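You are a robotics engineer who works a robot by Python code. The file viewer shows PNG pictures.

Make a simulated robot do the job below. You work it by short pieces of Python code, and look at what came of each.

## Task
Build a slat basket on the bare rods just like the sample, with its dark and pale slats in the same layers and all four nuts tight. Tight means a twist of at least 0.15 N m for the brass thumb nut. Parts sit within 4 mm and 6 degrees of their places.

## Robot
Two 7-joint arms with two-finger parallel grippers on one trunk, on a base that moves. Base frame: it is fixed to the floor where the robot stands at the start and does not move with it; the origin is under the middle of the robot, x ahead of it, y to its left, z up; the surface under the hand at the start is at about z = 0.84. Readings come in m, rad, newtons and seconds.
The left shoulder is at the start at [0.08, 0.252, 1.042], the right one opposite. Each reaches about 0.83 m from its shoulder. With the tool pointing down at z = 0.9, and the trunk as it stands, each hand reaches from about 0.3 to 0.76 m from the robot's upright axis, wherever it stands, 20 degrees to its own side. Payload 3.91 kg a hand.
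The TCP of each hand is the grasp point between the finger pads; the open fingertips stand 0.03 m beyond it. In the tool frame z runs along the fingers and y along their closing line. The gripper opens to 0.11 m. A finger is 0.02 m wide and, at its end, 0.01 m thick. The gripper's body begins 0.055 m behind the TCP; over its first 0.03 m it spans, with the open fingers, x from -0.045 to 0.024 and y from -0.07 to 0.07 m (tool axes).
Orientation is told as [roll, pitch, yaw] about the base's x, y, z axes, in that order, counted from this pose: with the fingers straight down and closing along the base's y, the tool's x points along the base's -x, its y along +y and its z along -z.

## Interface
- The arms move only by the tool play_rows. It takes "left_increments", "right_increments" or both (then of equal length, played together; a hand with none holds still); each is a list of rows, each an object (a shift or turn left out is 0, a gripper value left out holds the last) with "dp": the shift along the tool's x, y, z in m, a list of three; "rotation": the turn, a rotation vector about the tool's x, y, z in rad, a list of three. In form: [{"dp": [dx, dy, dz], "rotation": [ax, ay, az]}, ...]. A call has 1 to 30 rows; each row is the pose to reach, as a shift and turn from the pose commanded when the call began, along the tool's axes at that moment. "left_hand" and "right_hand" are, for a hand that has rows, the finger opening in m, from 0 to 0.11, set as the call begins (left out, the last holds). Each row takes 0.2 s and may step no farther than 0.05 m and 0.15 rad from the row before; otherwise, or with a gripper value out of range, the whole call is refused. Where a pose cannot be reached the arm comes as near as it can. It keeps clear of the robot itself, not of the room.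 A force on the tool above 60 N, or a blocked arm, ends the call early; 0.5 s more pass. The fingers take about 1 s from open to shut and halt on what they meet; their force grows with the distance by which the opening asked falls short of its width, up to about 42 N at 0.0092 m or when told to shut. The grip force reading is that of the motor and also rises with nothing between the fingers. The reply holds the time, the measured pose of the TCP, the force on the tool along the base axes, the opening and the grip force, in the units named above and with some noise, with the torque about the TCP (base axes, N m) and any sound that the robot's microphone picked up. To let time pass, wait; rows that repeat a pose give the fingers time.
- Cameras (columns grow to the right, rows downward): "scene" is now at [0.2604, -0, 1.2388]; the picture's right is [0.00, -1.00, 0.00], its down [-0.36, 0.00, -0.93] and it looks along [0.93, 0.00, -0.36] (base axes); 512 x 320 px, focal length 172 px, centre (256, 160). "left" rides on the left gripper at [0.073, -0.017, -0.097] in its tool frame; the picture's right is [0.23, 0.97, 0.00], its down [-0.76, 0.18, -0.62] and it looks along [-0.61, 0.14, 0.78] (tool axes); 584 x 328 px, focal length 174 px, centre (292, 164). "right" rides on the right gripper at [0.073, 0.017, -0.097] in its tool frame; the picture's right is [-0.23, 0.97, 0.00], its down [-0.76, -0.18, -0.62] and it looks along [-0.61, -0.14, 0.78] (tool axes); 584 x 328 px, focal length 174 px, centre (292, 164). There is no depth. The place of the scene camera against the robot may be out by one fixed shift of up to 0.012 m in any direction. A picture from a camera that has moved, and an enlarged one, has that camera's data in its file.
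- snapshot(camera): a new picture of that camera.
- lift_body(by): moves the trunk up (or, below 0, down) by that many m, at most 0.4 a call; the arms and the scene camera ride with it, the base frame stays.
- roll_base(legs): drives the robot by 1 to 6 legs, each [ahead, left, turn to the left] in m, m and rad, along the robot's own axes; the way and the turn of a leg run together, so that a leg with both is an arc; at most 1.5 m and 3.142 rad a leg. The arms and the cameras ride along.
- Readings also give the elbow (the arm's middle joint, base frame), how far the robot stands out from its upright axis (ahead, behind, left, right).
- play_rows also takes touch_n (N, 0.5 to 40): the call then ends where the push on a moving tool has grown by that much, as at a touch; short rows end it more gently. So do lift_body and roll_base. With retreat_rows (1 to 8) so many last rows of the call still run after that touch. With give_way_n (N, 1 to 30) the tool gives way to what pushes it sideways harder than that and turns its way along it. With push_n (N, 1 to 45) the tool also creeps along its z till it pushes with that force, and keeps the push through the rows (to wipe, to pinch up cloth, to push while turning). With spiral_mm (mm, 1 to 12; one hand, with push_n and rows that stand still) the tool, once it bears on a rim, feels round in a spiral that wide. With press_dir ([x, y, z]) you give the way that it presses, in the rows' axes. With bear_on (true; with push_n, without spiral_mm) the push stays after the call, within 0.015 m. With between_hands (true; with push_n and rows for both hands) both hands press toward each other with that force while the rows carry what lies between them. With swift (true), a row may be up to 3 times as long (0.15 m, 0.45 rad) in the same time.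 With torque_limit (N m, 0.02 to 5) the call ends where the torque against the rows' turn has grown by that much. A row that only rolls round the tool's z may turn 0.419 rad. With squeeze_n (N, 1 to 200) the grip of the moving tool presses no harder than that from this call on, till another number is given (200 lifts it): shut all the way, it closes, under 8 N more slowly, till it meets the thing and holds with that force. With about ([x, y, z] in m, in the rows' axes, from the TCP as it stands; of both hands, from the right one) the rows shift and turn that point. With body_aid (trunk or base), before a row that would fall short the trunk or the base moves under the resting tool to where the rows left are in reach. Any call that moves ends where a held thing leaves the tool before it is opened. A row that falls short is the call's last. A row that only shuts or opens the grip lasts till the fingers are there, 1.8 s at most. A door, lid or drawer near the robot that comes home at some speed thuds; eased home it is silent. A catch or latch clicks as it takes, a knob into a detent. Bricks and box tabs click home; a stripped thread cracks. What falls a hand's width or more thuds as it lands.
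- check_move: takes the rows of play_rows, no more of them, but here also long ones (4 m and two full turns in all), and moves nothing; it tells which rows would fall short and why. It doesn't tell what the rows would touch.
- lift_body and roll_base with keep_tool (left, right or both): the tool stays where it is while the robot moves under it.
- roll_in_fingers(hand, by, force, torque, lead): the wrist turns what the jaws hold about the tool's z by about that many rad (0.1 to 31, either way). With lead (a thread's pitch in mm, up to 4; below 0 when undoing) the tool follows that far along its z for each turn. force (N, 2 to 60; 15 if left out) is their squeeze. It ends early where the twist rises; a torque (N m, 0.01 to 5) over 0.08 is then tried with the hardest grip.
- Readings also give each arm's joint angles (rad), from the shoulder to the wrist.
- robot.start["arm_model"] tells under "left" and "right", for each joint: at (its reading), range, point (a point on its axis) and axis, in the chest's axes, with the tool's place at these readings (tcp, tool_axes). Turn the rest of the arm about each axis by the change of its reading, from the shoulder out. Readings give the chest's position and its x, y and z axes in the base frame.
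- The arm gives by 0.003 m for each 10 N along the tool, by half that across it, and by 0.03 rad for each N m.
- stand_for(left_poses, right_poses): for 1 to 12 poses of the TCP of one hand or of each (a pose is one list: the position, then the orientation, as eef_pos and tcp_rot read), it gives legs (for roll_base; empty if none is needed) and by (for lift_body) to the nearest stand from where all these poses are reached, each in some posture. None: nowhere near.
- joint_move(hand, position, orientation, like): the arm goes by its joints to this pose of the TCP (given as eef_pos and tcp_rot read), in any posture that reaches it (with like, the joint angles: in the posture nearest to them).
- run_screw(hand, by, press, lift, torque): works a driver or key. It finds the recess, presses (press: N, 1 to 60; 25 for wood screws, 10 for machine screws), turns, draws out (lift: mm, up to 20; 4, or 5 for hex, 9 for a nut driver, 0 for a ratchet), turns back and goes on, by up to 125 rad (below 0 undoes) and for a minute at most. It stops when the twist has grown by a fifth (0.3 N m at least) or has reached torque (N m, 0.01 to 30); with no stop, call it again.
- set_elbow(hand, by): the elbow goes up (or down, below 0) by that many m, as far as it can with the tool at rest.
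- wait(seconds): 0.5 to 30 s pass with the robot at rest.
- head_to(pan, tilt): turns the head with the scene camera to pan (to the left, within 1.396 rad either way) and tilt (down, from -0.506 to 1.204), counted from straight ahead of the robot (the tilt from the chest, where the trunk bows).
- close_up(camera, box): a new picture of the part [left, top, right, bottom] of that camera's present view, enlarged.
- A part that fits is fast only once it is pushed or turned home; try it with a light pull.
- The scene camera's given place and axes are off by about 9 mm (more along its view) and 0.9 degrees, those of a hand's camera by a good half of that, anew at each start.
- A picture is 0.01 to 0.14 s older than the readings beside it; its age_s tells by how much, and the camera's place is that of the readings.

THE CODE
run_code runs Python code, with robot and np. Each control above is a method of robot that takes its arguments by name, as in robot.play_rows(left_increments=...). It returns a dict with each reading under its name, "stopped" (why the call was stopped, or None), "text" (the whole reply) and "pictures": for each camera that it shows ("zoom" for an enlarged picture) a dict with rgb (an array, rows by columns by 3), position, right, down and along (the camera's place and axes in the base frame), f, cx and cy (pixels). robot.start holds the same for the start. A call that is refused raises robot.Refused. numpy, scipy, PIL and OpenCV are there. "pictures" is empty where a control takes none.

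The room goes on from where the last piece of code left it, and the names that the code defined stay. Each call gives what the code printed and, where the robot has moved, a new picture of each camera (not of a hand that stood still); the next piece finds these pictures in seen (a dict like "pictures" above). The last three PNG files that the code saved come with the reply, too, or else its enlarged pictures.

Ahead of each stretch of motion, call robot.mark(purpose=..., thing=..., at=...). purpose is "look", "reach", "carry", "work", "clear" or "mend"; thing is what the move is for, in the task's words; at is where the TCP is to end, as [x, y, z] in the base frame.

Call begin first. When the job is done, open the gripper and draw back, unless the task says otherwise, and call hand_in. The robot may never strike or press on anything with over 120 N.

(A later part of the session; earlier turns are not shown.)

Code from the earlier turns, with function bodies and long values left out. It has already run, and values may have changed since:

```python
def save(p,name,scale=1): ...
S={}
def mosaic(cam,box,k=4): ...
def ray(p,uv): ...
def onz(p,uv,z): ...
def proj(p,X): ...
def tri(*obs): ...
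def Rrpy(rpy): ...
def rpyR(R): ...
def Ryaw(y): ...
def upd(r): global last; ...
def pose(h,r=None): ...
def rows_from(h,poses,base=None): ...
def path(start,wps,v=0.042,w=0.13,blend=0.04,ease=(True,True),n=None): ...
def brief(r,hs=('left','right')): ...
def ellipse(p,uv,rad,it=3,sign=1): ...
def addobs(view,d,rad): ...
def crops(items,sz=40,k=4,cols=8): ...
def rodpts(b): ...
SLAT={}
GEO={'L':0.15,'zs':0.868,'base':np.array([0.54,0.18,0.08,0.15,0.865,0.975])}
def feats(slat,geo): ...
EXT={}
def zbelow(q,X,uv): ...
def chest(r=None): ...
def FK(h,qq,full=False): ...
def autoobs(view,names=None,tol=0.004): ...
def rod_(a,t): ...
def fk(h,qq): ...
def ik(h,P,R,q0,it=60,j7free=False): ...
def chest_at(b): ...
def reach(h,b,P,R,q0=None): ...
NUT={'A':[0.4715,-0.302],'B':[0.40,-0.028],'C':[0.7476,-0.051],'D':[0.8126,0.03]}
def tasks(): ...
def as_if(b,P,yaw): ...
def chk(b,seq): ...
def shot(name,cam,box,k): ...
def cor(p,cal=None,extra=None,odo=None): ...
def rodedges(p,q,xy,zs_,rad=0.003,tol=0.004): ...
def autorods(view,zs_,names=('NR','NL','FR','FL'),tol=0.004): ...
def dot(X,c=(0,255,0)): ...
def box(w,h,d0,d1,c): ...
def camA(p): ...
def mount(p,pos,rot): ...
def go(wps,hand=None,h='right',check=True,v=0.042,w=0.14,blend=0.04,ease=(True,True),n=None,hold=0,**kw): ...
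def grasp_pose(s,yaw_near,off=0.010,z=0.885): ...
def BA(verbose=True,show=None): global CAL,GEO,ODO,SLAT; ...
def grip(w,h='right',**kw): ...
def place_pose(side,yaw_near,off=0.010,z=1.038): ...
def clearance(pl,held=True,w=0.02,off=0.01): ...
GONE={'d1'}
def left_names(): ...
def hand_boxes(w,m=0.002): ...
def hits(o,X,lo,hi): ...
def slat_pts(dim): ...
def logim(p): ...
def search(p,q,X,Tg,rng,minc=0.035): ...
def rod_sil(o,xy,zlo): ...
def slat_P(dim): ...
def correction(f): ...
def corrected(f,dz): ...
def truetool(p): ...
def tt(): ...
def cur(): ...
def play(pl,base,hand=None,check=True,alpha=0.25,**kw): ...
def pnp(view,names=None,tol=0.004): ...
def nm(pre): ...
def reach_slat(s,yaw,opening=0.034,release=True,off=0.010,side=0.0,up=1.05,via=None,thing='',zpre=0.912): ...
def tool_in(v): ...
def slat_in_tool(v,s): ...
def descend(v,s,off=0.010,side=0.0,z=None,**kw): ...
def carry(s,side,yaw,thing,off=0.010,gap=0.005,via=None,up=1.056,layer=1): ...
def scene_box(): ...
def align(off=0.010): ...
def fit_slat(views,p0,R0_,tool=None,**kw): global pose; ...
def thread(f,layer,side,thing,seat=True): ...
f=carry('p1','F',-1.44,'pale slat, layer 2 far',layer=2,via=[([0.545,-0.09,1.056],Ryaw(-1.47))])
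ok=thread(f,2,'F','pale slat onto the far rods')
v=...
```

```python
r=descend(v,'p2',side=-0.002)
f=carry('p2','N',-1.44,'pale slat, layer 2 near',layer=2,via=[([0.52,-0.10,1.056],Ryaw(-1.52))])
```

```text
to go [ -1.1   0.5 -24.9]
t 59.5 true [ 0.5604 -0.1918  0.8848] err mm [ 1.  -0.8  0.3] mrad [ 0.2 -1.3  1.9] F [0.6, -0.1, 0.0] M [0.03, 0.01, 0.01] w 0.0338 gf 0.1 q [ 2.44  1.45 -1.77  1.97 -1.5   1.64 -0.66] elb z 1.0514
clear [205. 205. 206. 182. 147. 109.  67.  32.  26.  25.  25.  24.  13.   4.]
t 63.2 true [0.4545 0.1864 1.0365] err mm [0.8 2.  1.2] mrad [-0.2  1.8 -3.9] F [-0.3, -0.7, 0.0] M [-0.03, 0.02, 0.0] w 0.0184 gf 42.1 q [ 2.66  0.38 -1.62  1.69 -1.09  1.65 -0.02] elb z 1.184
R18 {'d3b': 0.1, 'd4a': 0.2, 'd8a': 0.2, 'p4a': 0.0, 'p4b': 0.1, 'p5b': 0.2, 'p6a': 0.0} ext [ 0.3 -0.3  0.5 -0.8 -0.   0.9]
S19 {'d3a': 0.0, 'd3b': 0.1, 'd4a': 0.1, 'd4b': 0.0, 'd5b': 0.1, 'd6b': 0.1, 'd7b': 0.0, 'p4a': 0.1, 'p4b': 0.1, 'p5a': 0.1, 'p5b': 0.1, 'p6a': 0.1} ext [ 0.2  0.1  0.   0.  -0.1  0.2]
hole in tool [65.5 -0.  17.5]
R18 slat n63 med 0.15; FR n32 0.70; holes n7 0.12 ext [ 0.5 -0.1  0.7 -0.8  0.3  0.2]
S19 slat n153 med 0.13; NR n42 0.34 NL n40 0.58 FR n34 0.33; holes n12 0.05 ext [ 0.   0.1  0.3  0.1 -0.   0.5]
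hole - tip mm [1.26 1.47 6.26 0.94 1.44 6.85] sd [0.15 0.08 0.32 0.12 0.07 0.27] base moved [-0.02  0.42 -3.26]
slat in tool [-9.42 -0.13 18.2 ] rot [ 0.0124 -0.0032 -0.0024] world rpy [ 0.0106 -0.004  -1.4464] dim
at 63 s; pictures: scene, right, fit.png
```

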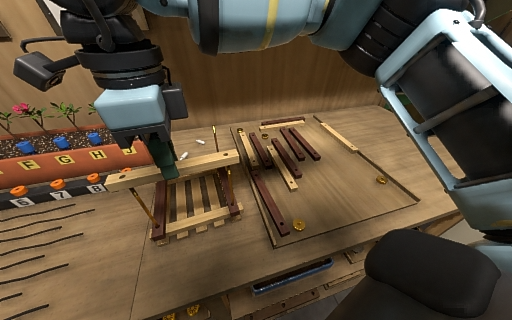

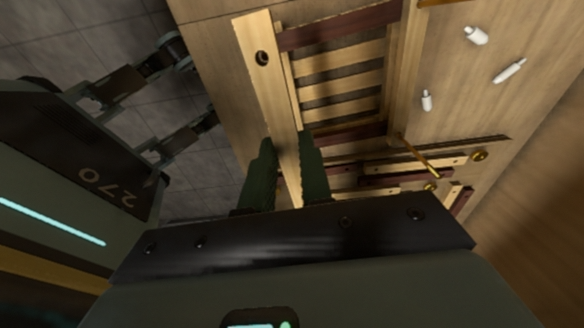

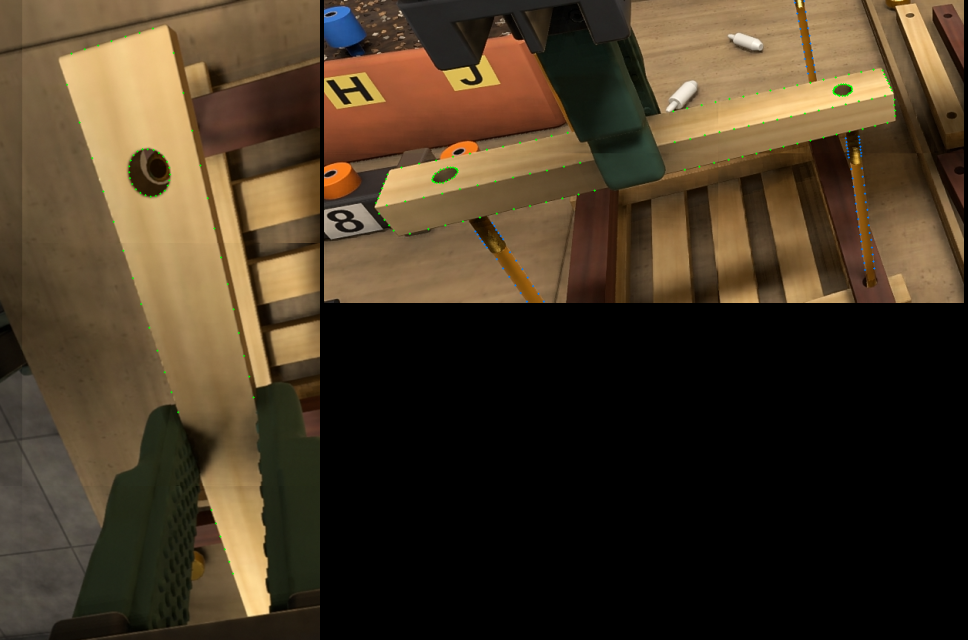

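```python
GEO['base'][:3]=f['b'][:3]
def gaps(s,yaw,off):
    """free room on both sides of slat s where the fingers go down (tool +y side, -y side)"""
    gp,gR=grasp_pose(s,yaw,off); P=[]
    for k,(x,y,a) in SLAT.items():
        if k==s or k in GONE: continue
        ex=np.array([np.cos(a),np.sin(a)]); ey=np.array([-ex[1],ex[0]])
        P+=[(k,[x,y]+ex*u+ey*w) for u in np.linspace(-0.095,0.095,96) for w in(-0.01,0,0.01)]
    for k,(a,b) in RIM.items(): P+=[(k,a+(b-a)*t) for t in np.linspace(0,1,240)]
    for k,c in NUT.items(): P+=[('nut'+k,np.array(c)+0.016*np.array([np.cos(t),np.sin(t)])) for t in np.arange(24)*np.pi/12]
    X=(np.array([p for _,p in P])-gp[:2])@gR[:2,:2]; o=[]
    for sg in(1,-1):
        d=np.where((np.abs(X[:,0])<0.012)&(sg*X[:,1]>0),sg*X[:,1]-0.01,9); i=d.argmin(); o.append((P[i][0],round(d[i]*1000,1)))
    return o
q=cor(S['Sc2'],extra=EXT['Sc2']); zr=GEO['zs']-0.004
RIM={'rimL':(onz(q,(833.3,1232.3),zr)[:2],onz(q,(848,465),zr)[:2]),'rimR':(onz(q,(1972,1176),zr)[:2],onz(q,(1403.7,454),zr)[:2])}; print(RIM)
for s,y,o in(('p5',0,0.015),('p4',0,0.01),('d3',0,0.01),('d3',0,0.04),('d5',0,0.01),('p3',0,0.01),('p6',-1.5,0.01),('d8',-1.5,0.01),('d4',0,0.01),('d6',0,0.01),('d7',0,0.01)): print(s,o,gaps(s,y,o))
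ok=thread(f,2,'N','pale slat onto the near rods')
if ok:
    v=reach_slat('p5',0.05,opening=0.026,off=0.015,side=0.001,thing='pale slat for layer 3',zpre=0.908,via=[([0.53,0.04,1.055],Ryaw(-0.55))]); print(slat_in_tool(v,'p5'))
```

```text
{'rimL': (array([0.3697, 0.0303]), array([0.8451, 0.061 ])), 'rimR': (array([ 0.3923, -0.3368]), array([ 0.8687, -0.3059]))}
p5 0.015 [('d3', np.float64(61.1)), ('d5', np.float64(12.1))]
p4 0.01 [('rimL', np.float64(16.2)), ('d4', np.float64(15.2))]
d3 0.01 [('rimL', np.float64(8.9)), ('p5', np.float64(55.0))]
d3 0.04 [('rimL', np.float64(10.9)), ('nutA', np.float64(290.6))]
d5 0.01 [('p5', np.float64(11.5)), ('d6', np.float64(25.7))]
p3 0.01 [('d7', np.float64(118.1)), ('rimR', np.float64(-0.5))]
p6 0.01 [('d8', np.float64(13.7)), ('d6', np.float64(9.3))]
d8 0.01 [('d3', np.float64(9000.0)), ('p6', np.float64(13.6))]
d4 0.01 [('p4', np.float64(15.4)), ('p5', np.float64(14.8))]
d6 0.01 [('d5', np.float64(30.7)), ('d7', np.float64(20.4))]
d7 0.01 [('d6', np.float64(21.1)), ('p3', np.float64(118.1))]
correct [-1.1 -1.5  0. ] [0.  0.  2.1] gap 6.6 full 118.6
t 65.0 true [0.4543 0.1832 1.0146] err mm [ 0.9 -1.8  0.7] mrad [-4.3  1.5 -1.5] F [0.3, -0.1, -0.9] M [-0.01, -0.02, -0.01] w 0.0184 gf 42.1 q [ 2.63  0.4  -1.64  1.74 -1.12  1.62  0.  ] elb z 1.1774
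went 21.9 of 118.6
t 66.9 true [0.4529 0.1863 0.9184] err mm [-0.8  1.9  1.2] mrad [ 0.5 -0.8 -3.7] F [0.5, -0.3, 4.2] M [-0.35, -0.01, 0.02] w 0.0184 gf 42.3 q [ 2.5   0.4  -1.74  1.85 -1.28  1.46  0.07] elb z 1.1335
went 118.1 of 118.6
clear [17. 30. 39. 54. 59. 40. 31. 31. 33. 51. 69. 84. 98. 97. 97. 96. 99. 99.]
t 71.8 true [ 0.5714 -0.052   0.9068] err mm [ 2.  -0.8 -1.2] mrad [ 0.9  3.5 -2.2] F [-0.6, -0.7, 0.0] M [-0.02, 0.02, 0.04] w 0.0258 gf 0.1 q [ 2.29  1.08 -1.55  1.92 -1.47  1.68 -1.98] elb z 1.0587
R20 {'d3b': 0.0, 'd5a': 0.1, 'd6a': 0.1, 'd7a': 0.1, 'p3a': 0.1, 'p4a': 0.0, 'p5a': 0.0, 'p5b': 0.0} ext [-0.1  0.4 -0.4  0.2  0.3  0.1]
[[ 0.0617 -0.0007  0.0397]
 [-0.0883 -0.0004  0.0391]]
at 72 s; pictures: scene, right, b.png, a.png
```

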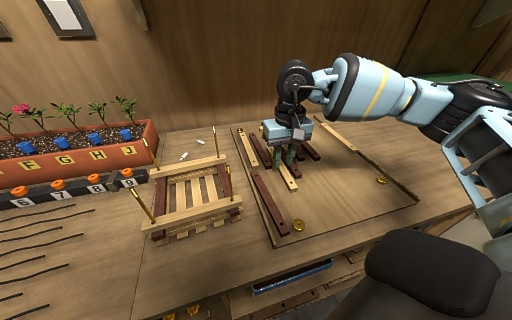

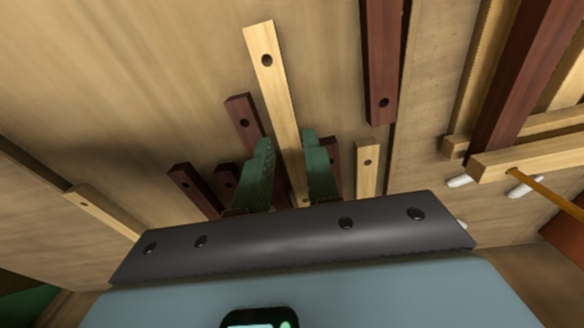

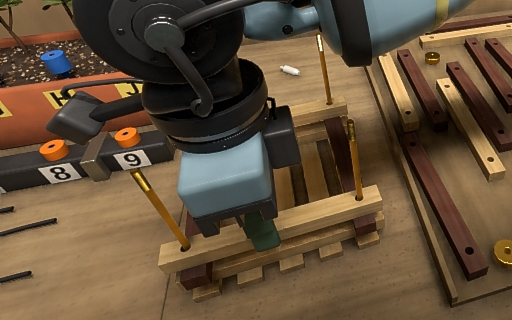

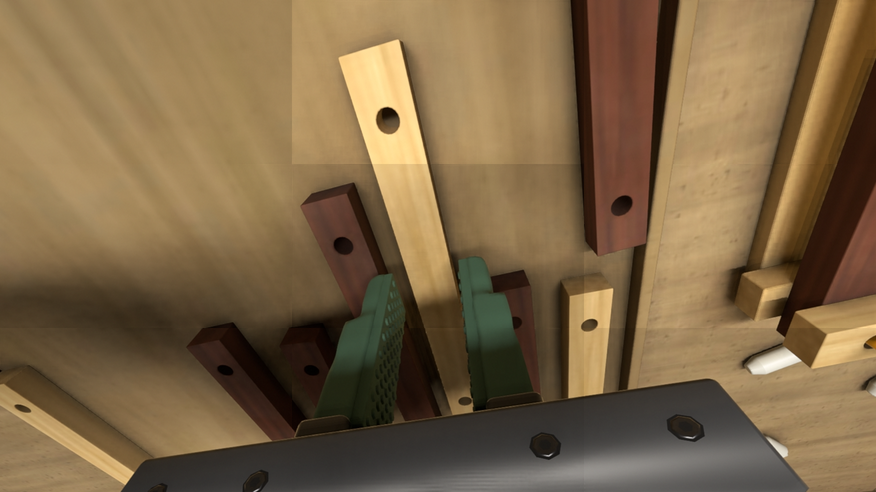

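```python
r=descend(v,'p5',off=0.015,side=0.0016,touch_n=4)
if not r['stopped']:
    f=carry('p5','L',0.13,'pale slat, layer 3 left',off=0.015,layer=3,via=[([0.555,0.0,1.056],Ryaw(0.08))])
```

```text
to go [ -1.9   1.  -21.9]
t 73.2 true [ 0.5677 -0.0497  0.8847] err mm [-1.9  1.2 -0.2] mrad [ 2.5  2.7 -3.4] F [1.3, 0.2, -1.4] M [-0.03, 0.0, 0.03] w 0.0258 gf 0.0 q [ 2.24  1.09 -1.56  1.94 -1.5   1.64 -1.97] elb z 1.0527
clear [ 97.  97.  95.  96. 100.  65.  31.  25.  25.  47.  25.  13.   4.]
t 76.6 true [0.5064 0.2577 1.0347] err mm [ 1.3  0.6 -0.6] mrad [3.5 0.5 6.2] F [-0.1, 0.2, -0.6] M [0.02, 0.03, 0.01] w 0.0187 gf 42.2 q [ 2.53  0.16 -1.53  1.29 -1.24  1.76 -1.74] elb z 1.1537
R21 {'d3b': 0.1, 'd4a': 0.2, 'd4b': 0.1, 'd5a': 0.0, 'd5b': 0.1, 'd6a': 0.2, 'd6b': 0.1, 'd7b': 0.1, 'd8b': 0.1, 'p4a': 0.2, 'p4b': 0.0, 'p6a': 0.1, 'p6b': 0.1} ext [-1.   0.7 -0.2 -0.1  0.7 -1. ]
S22 {'d3a': 0.0, 'd3b': 0.1, 'd4a': 0.1, 'd4b': 0.2, 'd5b': 0.0, 'd6b': 0.0, 'p4a': 0.0, 'p4b': 0.0, 'p6a': 0.0} ext [ 0.2  0.1  0.   0.1 -0.1  0.3]
hole in tool [58.8  0.5 17.5]
R21 slat n59 med 0.16; NR n40 0.91 FR n26 0.81; holes n13 0.06 ext [-0.9  0.9  0.  -0.1  1.1 -1.3]
S22 slat n116 med 0.18; NR n40 0.35 NL n28 0.45 FR n40 0.25 FL n14 0.59; holes n9 0.03 ext [ 0.2 -0.1 -0.2  0.1 -0.5  0.5]
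hole - tip mm [1.86 1.61 4.66 1.94 0.93 4.97] sd [0.12 0.11 0.27 0.13 0.09 0.23] base moved [-0.24  0.12 -0.36]
slat in tool [-16.46  -0.09  17.35] rot [-0.0038 -0.0028 -0.0102] world rpy [-0.0002 -0.0021  0.1215] dim
at 77 s; pictures: scene, right, fit.png
```

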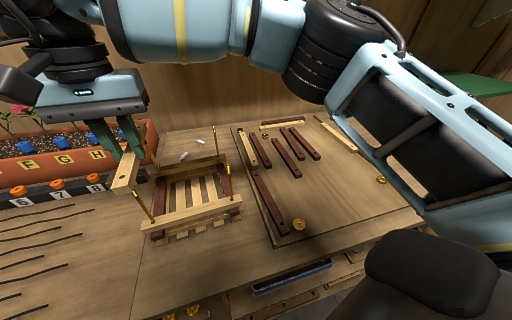

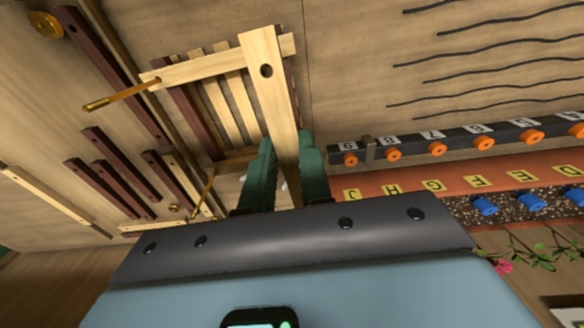

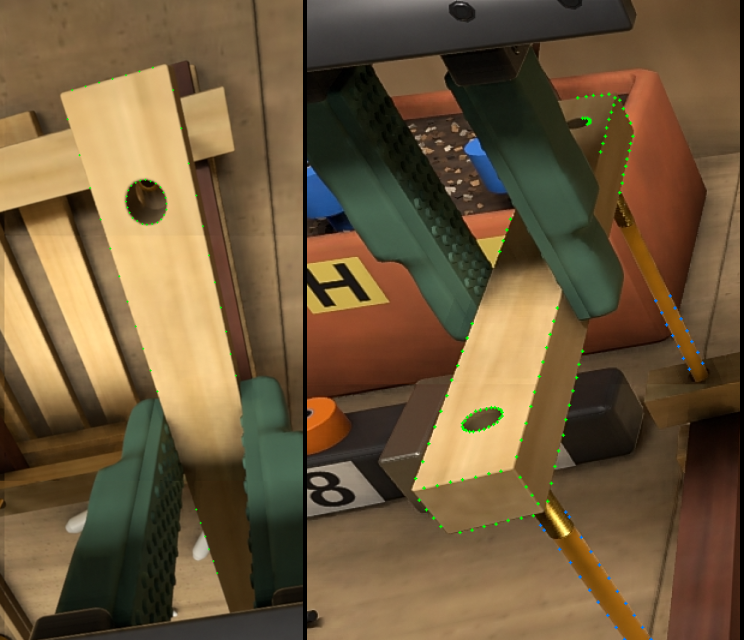

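```python
GEO['base'][:3]=f['b'][:3]
ok=thread(f,3,'L','pale slat onto the left rods')
if ok:
    v=reach_slat('p4',0.05,opening=0.026,off=0.010,thing='pale slat for layer 3',zpre=0.908,via=[([0.65,0.045,1.055],Ryaw(0.07))]); print(slat_in_tool(v,'p4'))
```

```text
correct [-1.9 -1.3  0. ] [0.  0.  4.6] gap 4.8 full 100.8
t 78.4 true [0.5039 0.2555 1.013 ] err mm [-0.6 -0.9 -1. ] mrad [2.1 0.  0.7] F [-0.2, 1.1, 0.8] M [0.03, 0.02, 0.06] w 0.0187 gf 42.0 q [ 2.51  0.19 -1.56  1.36 -1.25  1.71 -1.72] elb z 1.1502
went 21.8 of 100.8
t 80.3 true [0.5053 0.2556 0.9344] err mm [ 1.  -0.5  1.3] mrad [ 1.2 -0.5 -1.9] F [0.3, 1.0, 0.0] M [0.03, 0.02, -0.06] w 0.0187 gf 41.7 q [ 2.39  0.21 -1.62  1.45 -1.35  1.59 -1.68] elb z 1.1101
went 100.3 of 100.8
clear [30. 31. 48. 50. 66. 47. 31. 29. 29. 47. 51. 42. 42. 42.]
t 83.9 true [0.6761 0.0235 0.9078] err mm [-2.3 -0.3 -0.2] mrad [0.8 1.8 5.6] F [0.1, 0.6, 0.5] M [-0.02, -0.01, 0.04] w 0.0258 gf 0.1 q [ 2.33  0.72 -1.66  1.36 -1.45  1.62 -2.19] elb z 1.0762
R23 {'d4a': 0.1, 'd4b': 0.4, 'd5b': 0.3, 'd6a': 0.1, 'd6b': 0.1, 'p4a': 0.1, 'p4b': 0.0} ext [-0.4  0.1 -0.2  0.4 -0.2 -0.1]
[[ 0.0622  0.0003  0.0408]
 [-0.0877 -0.0005  0.0405]]
at 84 s; pictures: scene, right, b.png, a.png
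```

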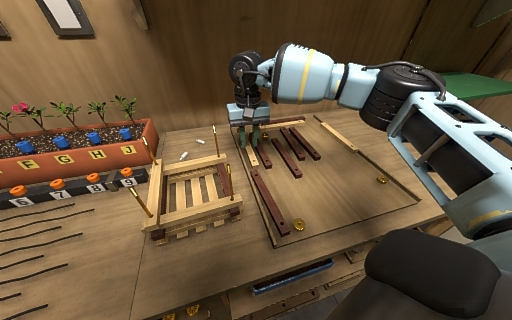

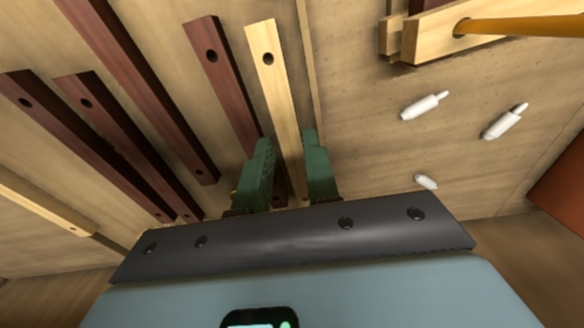

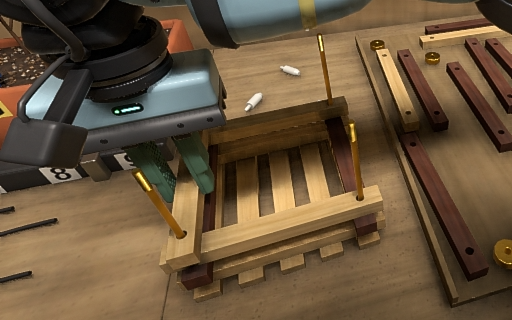

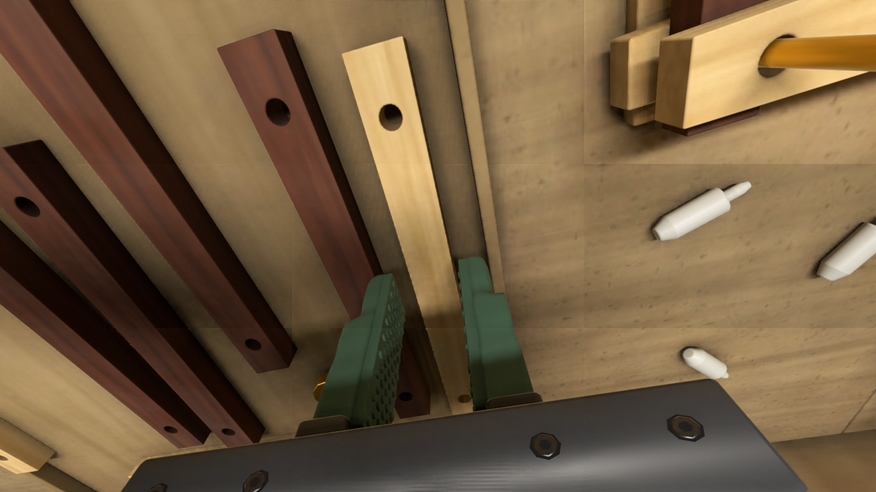

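```python
r=descend(v,'p4',touch_n=4)
if not r['stopped']:
    f=carry('p4','R',0.13,'pale slat, layer 3 right',layer=3,via=[([0.645,0.035,1.056],Ryaw(0.07))])
```

```text
to go [  2.7   0.2 -23.1]
t 85.3 true [0.6797 0.0248 0.8844] err mm [ 0.9  1.1 -0.3] mrad [2.  0.3 3.7] F [0.9, 0.2, -0.2] M [-0.01, 0.01, 0.0] w 0.0258 gf 0.1 q [ 2.29  0.72 -1.66  1.35 -1.47  1.59 -2.2 ] elb z 1.0686
clear [43. 43. 41. 48. 62. 45. 34. 24. 13.  4.]
t 88.1 true [0.5256 0.1085 1.0352] err mm [-3.  -0.5 -0.1] mrad [-3.6 -2.1 -4.5] F [-0.3, 0.3, -0.4] M [-0.03, -0.05, 0.0] w 0.0189 gf 41.5 q [ 2.56  0.6  -1.53  1.68 -1.21  1.8  -1.77] elb z 1.1461
R24 {'d3b': 0.1, 'd4a': 0.1, 'd5a': 0.0, 'd5b': 0.1, 'd6a': 0.1, 'd6b': 0.0, 'd7a': 0.1, 'd7b': 0.1, 'p3a': 0.2, 'p3b': 0.2, 'p6b': 0.1} ext [ 0.8  0.5  0.4  0.3 -0.4  0.1]
S25 {'d3a': 0.0, 'd3b': 0.1, 'd4a': 0.1, 'd4b': 0.1, 'd5b': 0.1, 'd6b': 0.1, 'p6a': 0.0} ext [ 0.2  0.2  0.   0.2 -0.1  0.2]
hole in tool [66.1  0.2 17.5]
R24 slat n63 med 0.17; FL n22 0.73; holes n11 0.06 ext [ 1.   0.6  0.6  0.5 -0.1 -0.1]
S25 slat n104 med 0.12; NR n24 0.67 NL n34 0.36 FL n34 0.47; holes n7 0.07 ext [ 0.1  0.1  0.1  0.3 -0.1  0.4]
hole - tip mm [-2.6   0.69  5.28 -2.5  -0.24  5.8 ] sd [0.2  0.17 0.26 0.19 0.17 0.23] base moved [-0.11 -0.52 -1.74]
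slat in tool [-9.21 -0.11 17.84] rot [-0.0029 -0.0014 -0.0037] world rpy [-0.0064 -0.0035  0.1181] dim
at 88 s; pictures: scene, right, fit.png
```

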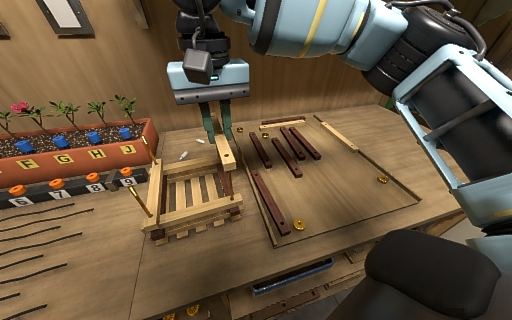

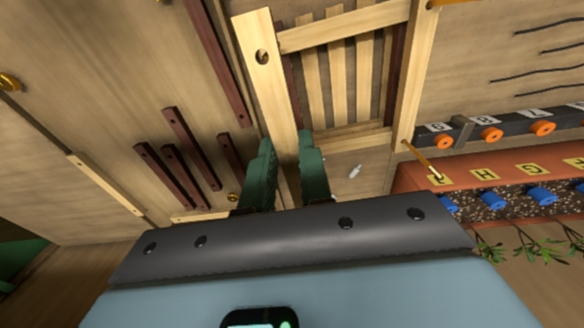

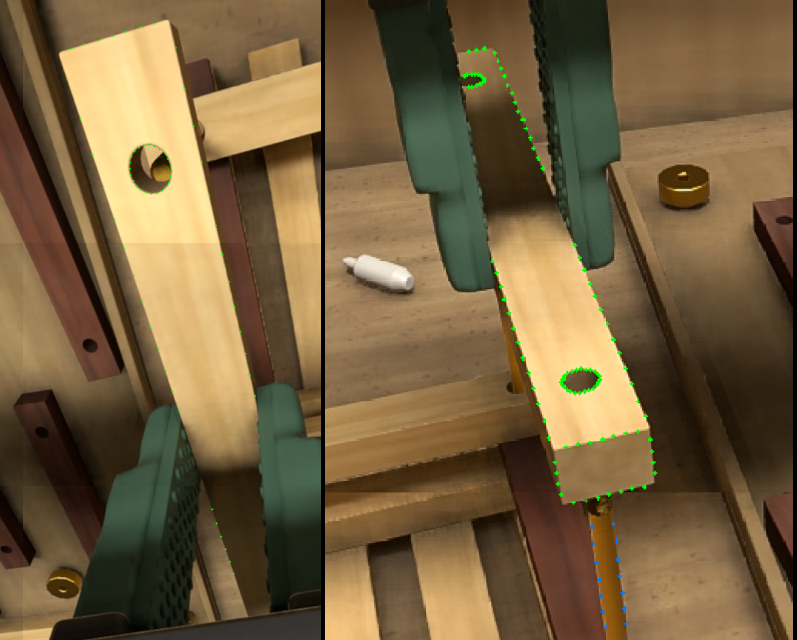

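```python
GEO['base'][:3]=f['b'][:3]
ok=thread(f,3,'R','pale slat onto the right rods')
if ok:
    print(gaps('d5',0.06,0.01))
    v=reach_slat('d5',0.06,opening=0.030,off=0.010,thing='dark slat for layer 4',zpre=0.908,via=[([0.585,-0.015,1.05],Ryaw(0.08))]); print(slat_in_tool(v,'d5'))
```

```text
correct [ 2.6 -0.2  0. ] [0.  0.  6.3] gap 5.5 full 101.5
t 89.9 true [0.5317 0.1087 1.0144] err mm [3.5 0.4 0.8] mrad [-2.5 -0.7 -1.5] F [-0.4, 0.0, 0.5] M [-0.01, 0.02, -0.02] w 0.0189 gf 42.3 q [ 2.52  0.61 -1.55  1.71 -1.25  1.75 -1.78] elb z 1.1393
went 20.8 of 101.5
t 91.5 true [0.529  0.1087 0.9338] err mm [-0.3  0.3  1. ] mrad [-0.7  0.8 -0. ] F [0.3, -0.9, 5.1] M [0.07, -0.06, 0.02] w 0.0189 gf 42.1 q [ 2.41  0.65 -1.62  1.81 -1.36  1.62 -1.75] elb z 1.1025
went 101.4 of 101.5
[('d4', np.float64(45.7)), ('d6', np.float64(25.7))]
clear [ 32.  36.  50.  56.  68.  69.  86. 113. 120. 128. 130. 130.]
t 95.2 true [ 0.615  -0.0826  0.9068] err mm [-0.6 -1.  -1.2] mrad [-1.4 -2.4  2.7] F [0.2, -0.4, -0.4] M [0.01, 0.01, 0.04] w 0.0297 gf 0.0 q [ 2.33  1.09 -1.61  1.75 -1.48  1.66 -2.18] elb z 1.0652
R26 {'d3b': 0.1, 'd4a': 0.1, 'd5a': 0.0, 'd5b': 0.2, 'd6a': 0.2, 'd7a': 0.0} ext [ 0.1  0.2 -0.3 -0.   0.5  0.1]
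[[ 0.0644  0.001   0.0394]
 [-0.0855  0.0006  0.0397]]
at 95 s; pictures: scene, right, b.png, a.png
```

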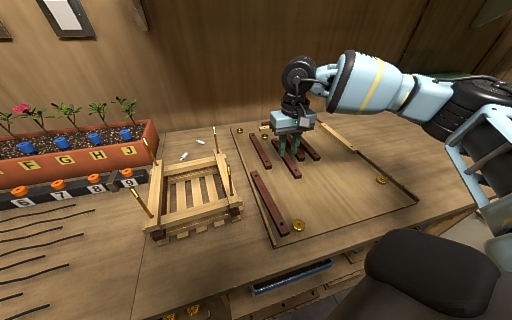

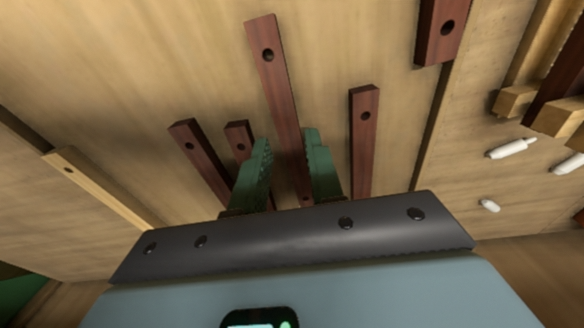

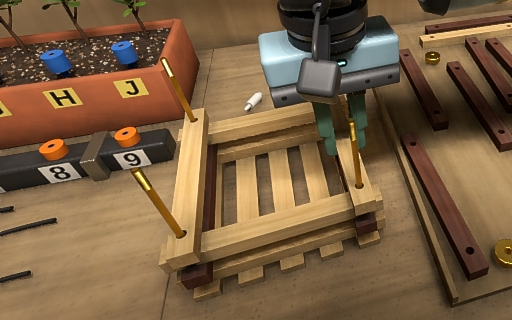

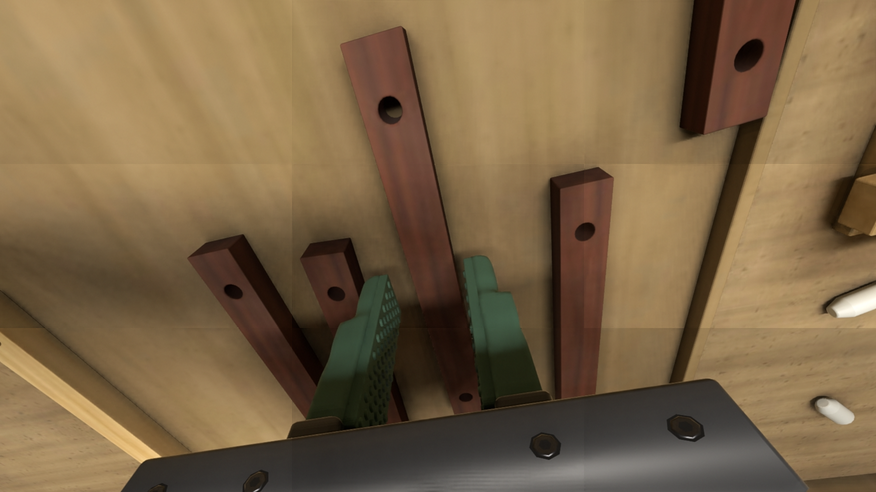

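```python
r=descend(v,'d5')
f=carry('d5','F',-1.44,'dark slat, layer 4 far',layer=4,via=[([0.61,-0.03,1.056],Ryaw(-0.6))])
```

```text
to go [  0.6   0.8 -22. ]
t 96.3 true [ 0.6157 -0.0812  0.8835] err mm [ 0.1  0.6 -1.3] mrad [-1.2 -2.   4.1] F [-0.2, 0.3, -0.9] M [-0.02, 0.01, 0.01] w 0.0297 gf 0.0 q [ 2.28  1.09 -1.62  1.76 -1.51  1.62 -2.18] elb z 1.0532
clear [130. 130. 127. 126. 123. 123. 114. 100.  70.  41.  26.  25.  25.  24.  13.   4.]
t 100.4 true [0.6026 0.2004 1.0352] err mm [ 0.4 -3.  -0.1] mrad [ 4.7  0.2 -0.1] F [0.6, 0.1, -0.5] M [0.01, -0.03, 0.01] w 0.0188 gf 42.2 q [ 2.55  0.24 -1.64  1.08 -1.25  1.76 -0.48] elb z 1.1572
R27 {'d3a': 0.2, 'd4b': 0.2} ext [ 0.3  0.9  0.6  0.1 -0.5 -0.1]
S28 {'d3a': 0.0, 'd3b': 0.1, 'd4a': 0.1, 'd4b': 0.1, 'd6b': 0.1, 'p6a': 0.2} ext [ 0.2  0.1  0.   0.1 -0.1  0.3]
hole in tool [65.3 -0.2 17.5]
R27 slat n63 med 0.17; NR n26 0.49 NL n34 0.20; holes n2 0.19 ext [ 0.3  1.3  0.6 -0.8 -0.2  0.4]
S28 slat n153 med 0.17; NR n34 0.16 NL n34 0.41 FR n34 0.47 FL n34 0.33; holes n6 0.09 ext [ 0.1  0.1  0.1  0.5 -0.2  0.1]
hole - tip mm [ 0.49 -1.42  6.94  0.41 -1.42  6.05] sd [0.14 0.06 0.26 0.14 0.07 0.21] base moved [0.32 0.03 0.53]
slat in tool [-9.42 -0.05 16.99] rot [0.012  0.0012 0.0002] world rpy [ 0.0128  0.0059 -1.4464] dim
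at 100 s; pictures: scene, right, fit.png
```

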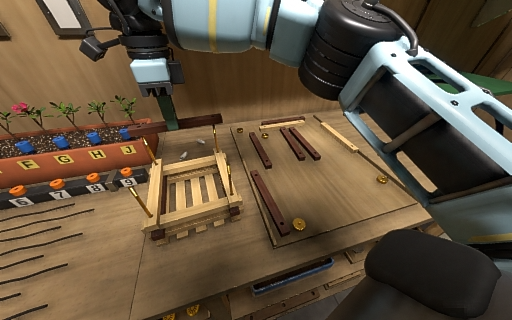

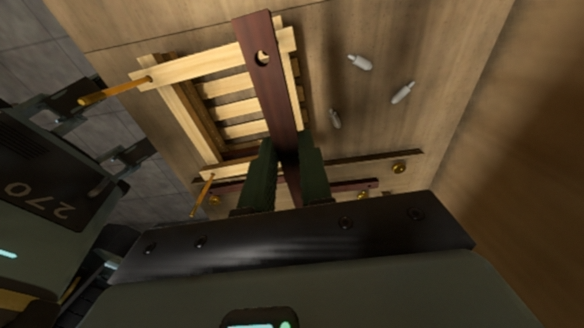

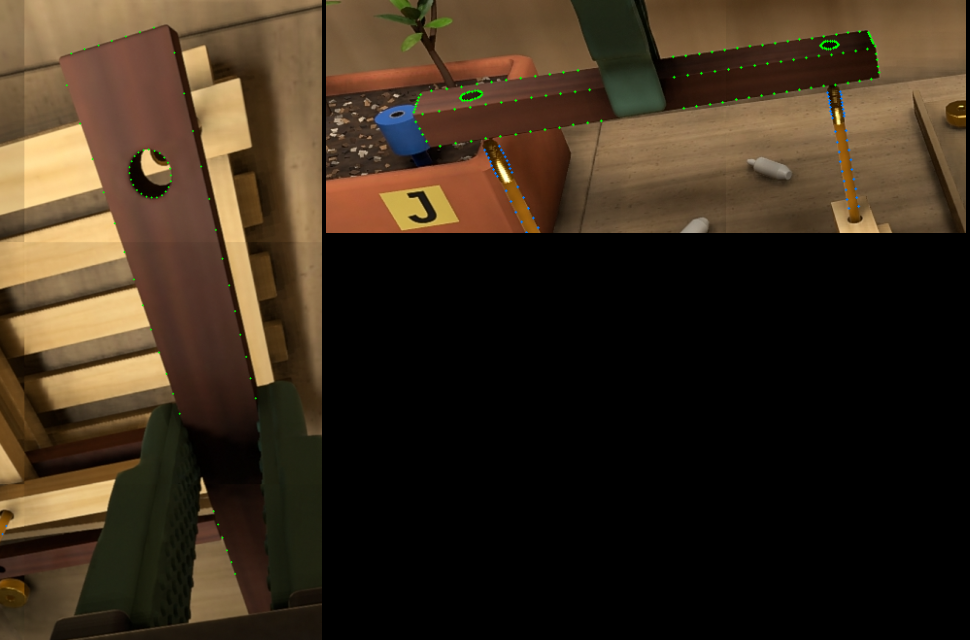

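```python
GEO['base'][:3]=f['b'][:3]
ok=thread(f,4,'F','dark slat onto the far rods')
if ok:
    print(gaps('d3',0.13,0.015))
    v=reach_slat('d3',0.13,opening=0.028,off=0.015,side=-0.003,thing='dark slat for layer 4',zpre=0.908,via=[([0.50,0.02,1.06],Ryaw(-0.1)),([0.468,0.005,1.03],Ryaw(0.13))]); print(slat_in_tool(v,'d3'))
```

```text
correct [-0.5  1.4  0. ] [0.  0.  0.6] gap 6.5 full 86.5
t 102.1 true [0.601  0.2039 1.0134] err mm [-1.1  2.   0.7] mrad [1.1 1.1 2. ] F [1.2, 0.2, -0.5] M [-0.01, 0.01, -0.01] w 0.0188 gf 42.0 q [ 2.53  0.26 -1.68  1.12 -1.24  1.71 -0.47] elb z 1.1481
went 21.8 of 86.5
t 103.6 true [0.6022 0.202  0.9494] err mm [ 0.4 -0.4  1.5] mrad [-0.2 -0.7  1.3] F [0.5, 0.1, 3.1] M [0.12, 0.04, -0.03] w 0.0188 gf 41.9 q [ 2.44  0.3  -1.71  1.22 -1.3   1.61 -0.42] elb z 1.1205
went 85.8 of 86.5
[('rimL', np.float64(9.3)), ('rimR', np.float64(337.8))]
clear [37. 42. 56. 60. 59. 51. 45. 45. 46. 55. 68. 62. 59. 58. 61. 37. 16. 16. 16.]
t 108.2 true [0.4665 0.0158 0.9065] err mm [ 1.2  2.3 -1.5] mrad [-3.7 -1.4 -4.9] F [0.0, -0.3, 0.2] M [-0.01, 0.0, 0.02] w 0.0275 gf 0.0 q [ 2.32  0.96 -1.54  2.22 -1.4   1.65 -1.64] elb z 1.0686
R29 {'d3a': 0.2, 'd3b': 0.3} ext [-1.  -0.1  0.6 -0.1  0.1  1.8]
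[[ 0.0605  0.0007  0.0401]
 [-0.0894  0.0011  0.0402]]
at 108 s; pictures: scene, right, b.png, a.png
```

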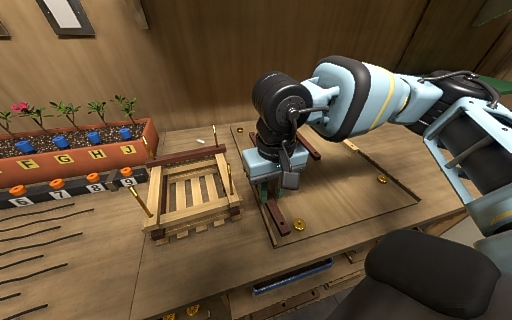

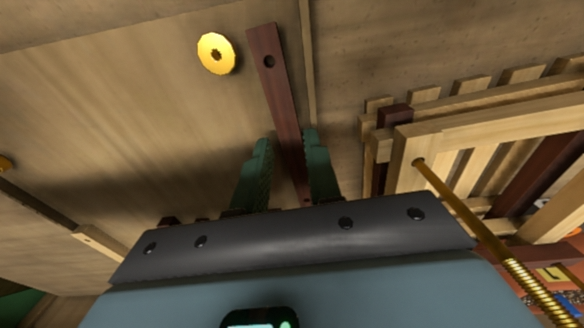

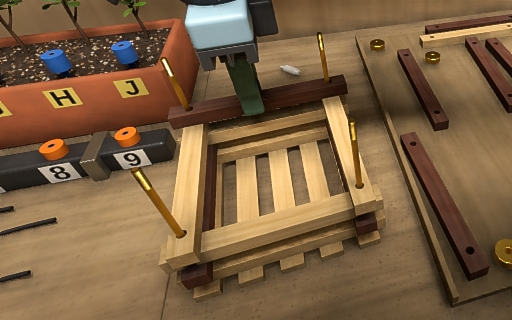

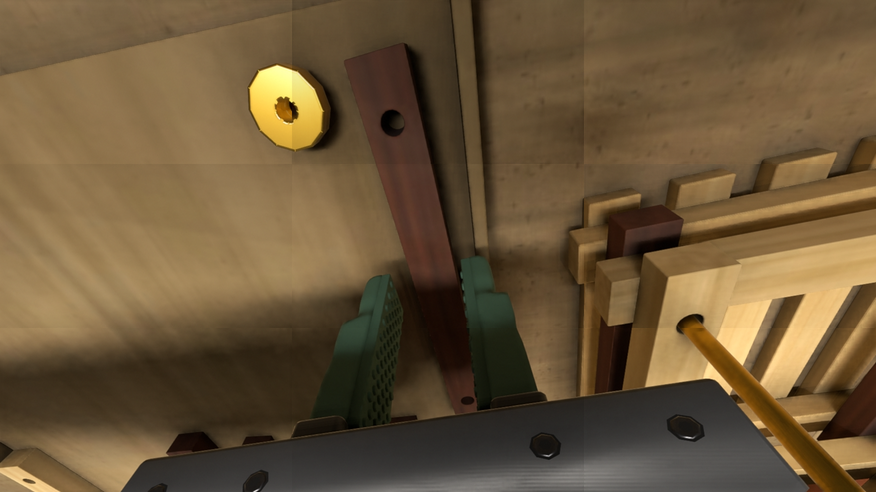

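```python
def descend_S(v,s,off,prof,**kw):
    b=cur(); p,R=tool_in(v); gp,gR=grasp_pose(s,rpyR(R)[2],off)
    pl=[(b[0]-p+np.r_[(gp+sd*gR[:,1])[:2],z],gR) for sd,z in prof]
    return play(pl,b,**kw)
r=descend_S(v,'d3',0.015,[(-0.0023,0.903),(-0.0023,0.898),(-0.003,0.895),(-0.0055,0.8942),(-0.0065,0.892),(-0.0065,0.8875),(-0.0065,0.8845)],touch_n=5)
if not r['stopped']:
    f=carry('d3','N',-1.44,'dark slat, layer 4 near',off=0.015,layer=4,via=[([0.465,0.0,1.058],Ryaw(0.0)),([0.458,0.10,1.058],Ryaw(-0.9))])
```

```text
t 110.1 true [0.4664 0.0087 0.8846] err mm [-0.3 -1.2  0.7] mrad [-2.8 -1.5 -3.9] F [-0.2, -0.1, -0.2] M [0.01, 0.06, -0.01] w 0.0275 gf 0.0 q [ 2.31  0.99 -1.59  2.25 -1.44  1.6  -1.65] elb z 1.0632
clear [21. 21. 21. 35. 66. 60. 52. 42. 34. 30. 27. 27. 27. 26. 25. 23. 13.  4.]
t 114.5 true [0.4511 0.1885 1.0347] err mm [-2.  -1.2 -0.6] mrad [ 2.1 -2.9  0.9] F [0.1, -1.1, -1.0] M [0.0, 0.01, 0.02] w 0.0186 gf 41.9 q [ 2.72  0.37 -1.67  1.69 -1.05  1.61 -0.03] elb z 1.1957
R30 {'d4a': 0.1, 'd8a': 0.1, 'p6a': 0.1} ext [ 0.3  0.6  0.2  0.1 -0.9  0.9]
S31 {'d4a': 0.1, 'd4b': 0.1, 'd6b': 0.1, 'p6a': 0.0} ext [ 0.   0.2  0.   0.1 -0.3  0.2]
hole in tool [59.9  0.  17.5]
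R30 slat n61 med 0.32; FR n14 0.34 FL n2 0.19; holes n3 0.10 ext [ 0.6  1.1  0.4 -0.1 -0.3 -0. ]
S31 slat n152 med 0.15; NR n28 0.18 NL n28 0.49 FR n28 0.29; holes n4 0.10 ext [ 0.   0.  -0.3 -0.2 -0.5  0.9]
hole - tip mm [-0.88  0.14  5.68 -1.79  0.04  5.15] sd [0.14 0.08 0.36 0.13 0.07 0.32] base moved [-0.05 -0.01  2.62]
slat in tool [-14.64  -0.08  17.16] rot [ 0.009   0.0017 -0.0053] world rpy [ 0.0129  0.0035 -1.4494] dim
at 114 s; pictures: scene, right, fit.png
```

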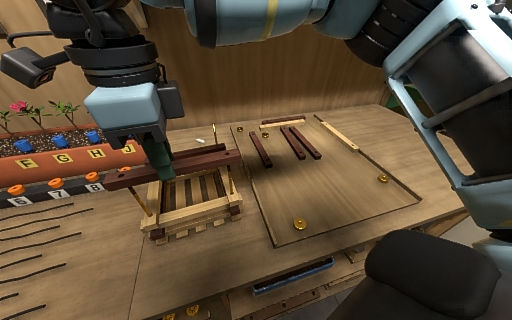

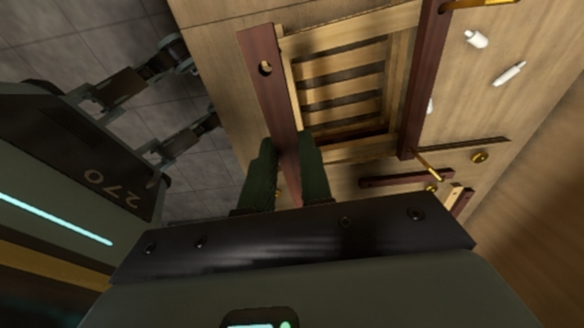

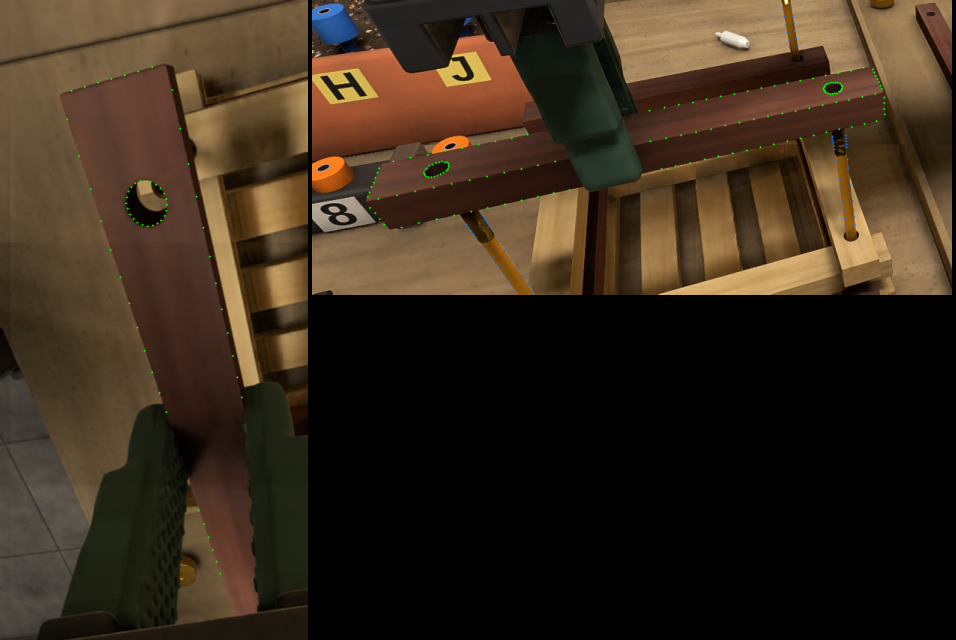

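```python
GEO['base'][:3]=f['b'][:3]
ok=thread(f,4,'N','dark slat onto the near rods')
if ok:
    v=reach_slat('p3',0.06,opening=0.030,off=0.005,side=0.002,thing='pale slat for layer 5',zpre=0.908,via=[([0.60,-0.13,1.055],Ryaw(-0.45))]); print(slat_in_tool(v,'p3'))
```

```text
correct [ 1.3 -0.1  0. ] [0.  0.  6.2] gap 5.4 full 85.4
t 116.4 true [0.4527 0.1893 1.0126] err mm [ 0.4  0.9 -0.7] mrad [ 0.4 -2.5 -3.8] F [0.0, -1.1, -0.3] M [0.01, 0.0, 0.03] w 0.0186 gf 42.5 q [ 2.69  0.38 -1.69  1.73 -1.09  1.58 -0.01] elb z 1.1896
went 22.1 of 85.4
t 118.1 true [0.4519 0.1883 0.9497] err mm [-0.5 -0.4  1.2] mrad [ 0.3 -1.3 -2.2] F [0.0, -0.8, -0.4] M [-0.01, -0.06, 0.02] w 0.0186 gf 41.7 q [ 2.6   0.39 -1.76  1.82 -1.19  1.47  0.04] elb z 1.1602
went 85.0 of 85.4
clear [ 32.  38.  51.  55.  33.  32.  38.  75. 110. 138. 169. 196. 223. 251. 284. 320. 351. 360. 360.]
t 122.8 true [ 0.6878 -0.3047  0.9088] err mm [1.3 1.5 0.8] mrad [-0.3  1.2  0.7] F [-0.2, 0.3, 0.3] M [0.01, 0.0, -0.01] w 0.0295 gf 0.1 q [ 2.43  1.27 -1.71  1.24 -1.53  1.7  -2.88] elb z 1.0591
R32 {'d6b': 0.1, 'd7b': 0.0, 'p3a': 0.0, 'p3b': 0.1} ext [-0.1 -0.1 -0.3 -0.6  0.2  0.4]
[[ 0.0712 -0.0031  0.0416]
 [-0.0788 -0.0033  0.0414]]
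at 123 s; pictures: scene, right, b.png, a.png
```

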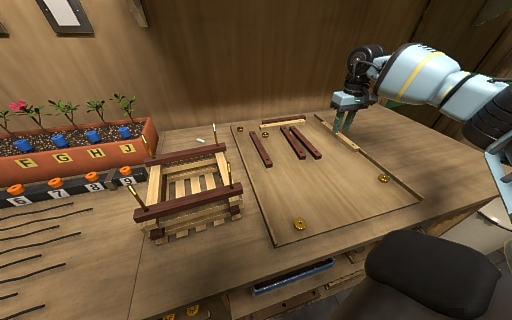

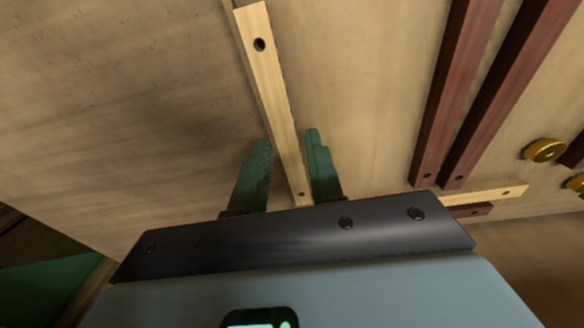

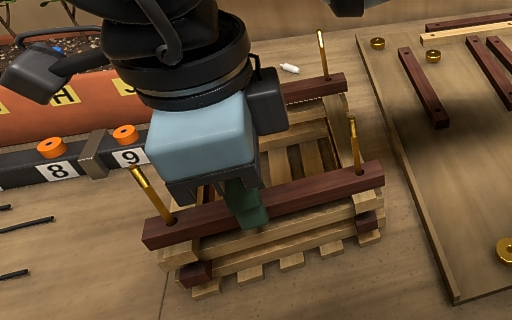

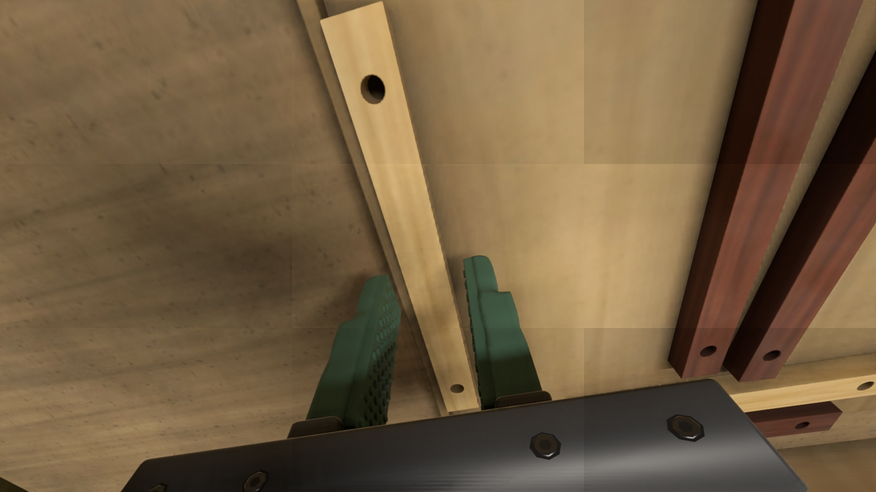

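```python
r=descend_S(v,'p3',0.005,[(0.0015,0.903),(0.0012,0.897),(0.0015,0.8938),(0.005,0.8934),(0.010,0.8934),(0.015,0.8934),(0.018,0.8925),(0.0185,0.888),(0.0185,0.8845)],touch_n=6)
z=robot.close_up(camera='right',box=[170,0,400,215])['pictures']['zoom']; save(z,'a.png')
```

```text
t 125.0 true [ 0.6862 -0.2893  0.8854] err mm [0.6 0.3 0.6] mrad [-0.6  3.7  1.7] F [-0.5, 0.0, 0.1] M [0.01, 0.0, 0.02] w 0.0295 gf 0.1 q [ 2.38  1.28 -1.71  1.3  -1.53  1.64 -2.83] elb z 1.0503
at 125 s; pictures: scene, right, a.png
```

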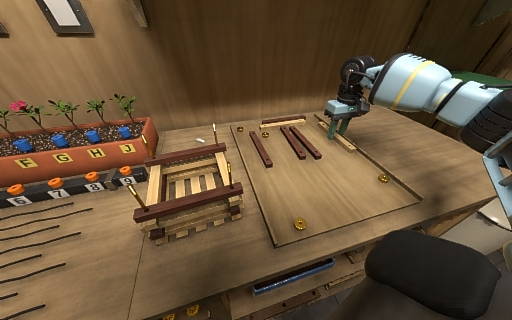

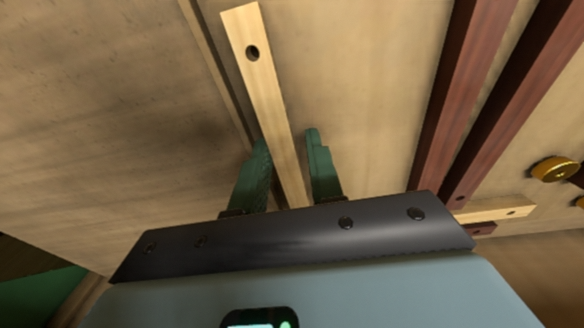

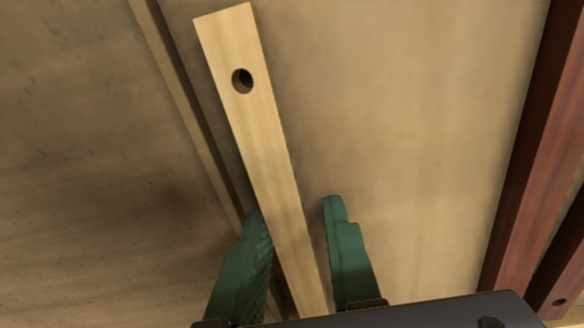

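```python
f=carry('p3','L',0.13,'pale slat, layer 5 left',off=0.005,layer=5,via=[([0.61,-0.05,1.056],Ryaw(0.09))])
```

```text
clear [343. 343. 330. 295. 258. 224. 193. 166. 136.  97.  63.  32.  25.  25.  47.  25.  13.   4.]
t 129.4 true [0.5153 0.2561 1.0334] err mm [ 0.5 -1.9 -1.9] mrad [ 1.2  1.4 -0.5] F [0.8, 0.0, -0.1] M [0.01, -0.02, -0.01] w 0.0187 gf 41.7 q [ 2.55  0.16 -1.56  1.25 -1.23  1.75 -1.78] elb z 1.1563
R33 {'d4a': 0.2, 'd6a': 0.1, 'd6b': 0.1, 'd7b': 0.1, 'p6a': 0.1, 'p6b': 0.2} ext [ 0.4  1.2 -0.1  0.2 -1.5 -0.1]
S34 {'d4a': 0.1, 'd4b': 0.1, 'd6b': 0.1, 'p6a': 0.0} ext [ 0.1  0.2  0.1  0.1 -0.2  0.3]
hole in tool [68.9  0.2 17.5]
R33 slat n61 med 0.17; NR n26 0.83 FR n22 0.66; holes n6 0.05 ext [ 0.3  1.4 -0.1  0.4 -2.1 -0.5]
S34 slat n106 med 0.15; NR n28 0.28 NL n14 0.21 FR n28 0.27; holes n4 0.03 ext [ 0.3 -0.   0.  -0.2  0.   0.8]
hole - tip mm [ 2.09 -0.15  3.59  2.15 -0.72  3.94] sd [0.14 0.13 0.33 0.16 0.09 0.3 ] base moved [ 0.11 -0.   -0.85]
slat in tool [-6.21  0.06 17.33] rot [-0.0021 -0.0021 -0.004 ] world rpy [-0.0008 -0.0024  0.1228] dim
at 129 s; pictures: scene, right, fit.png
```

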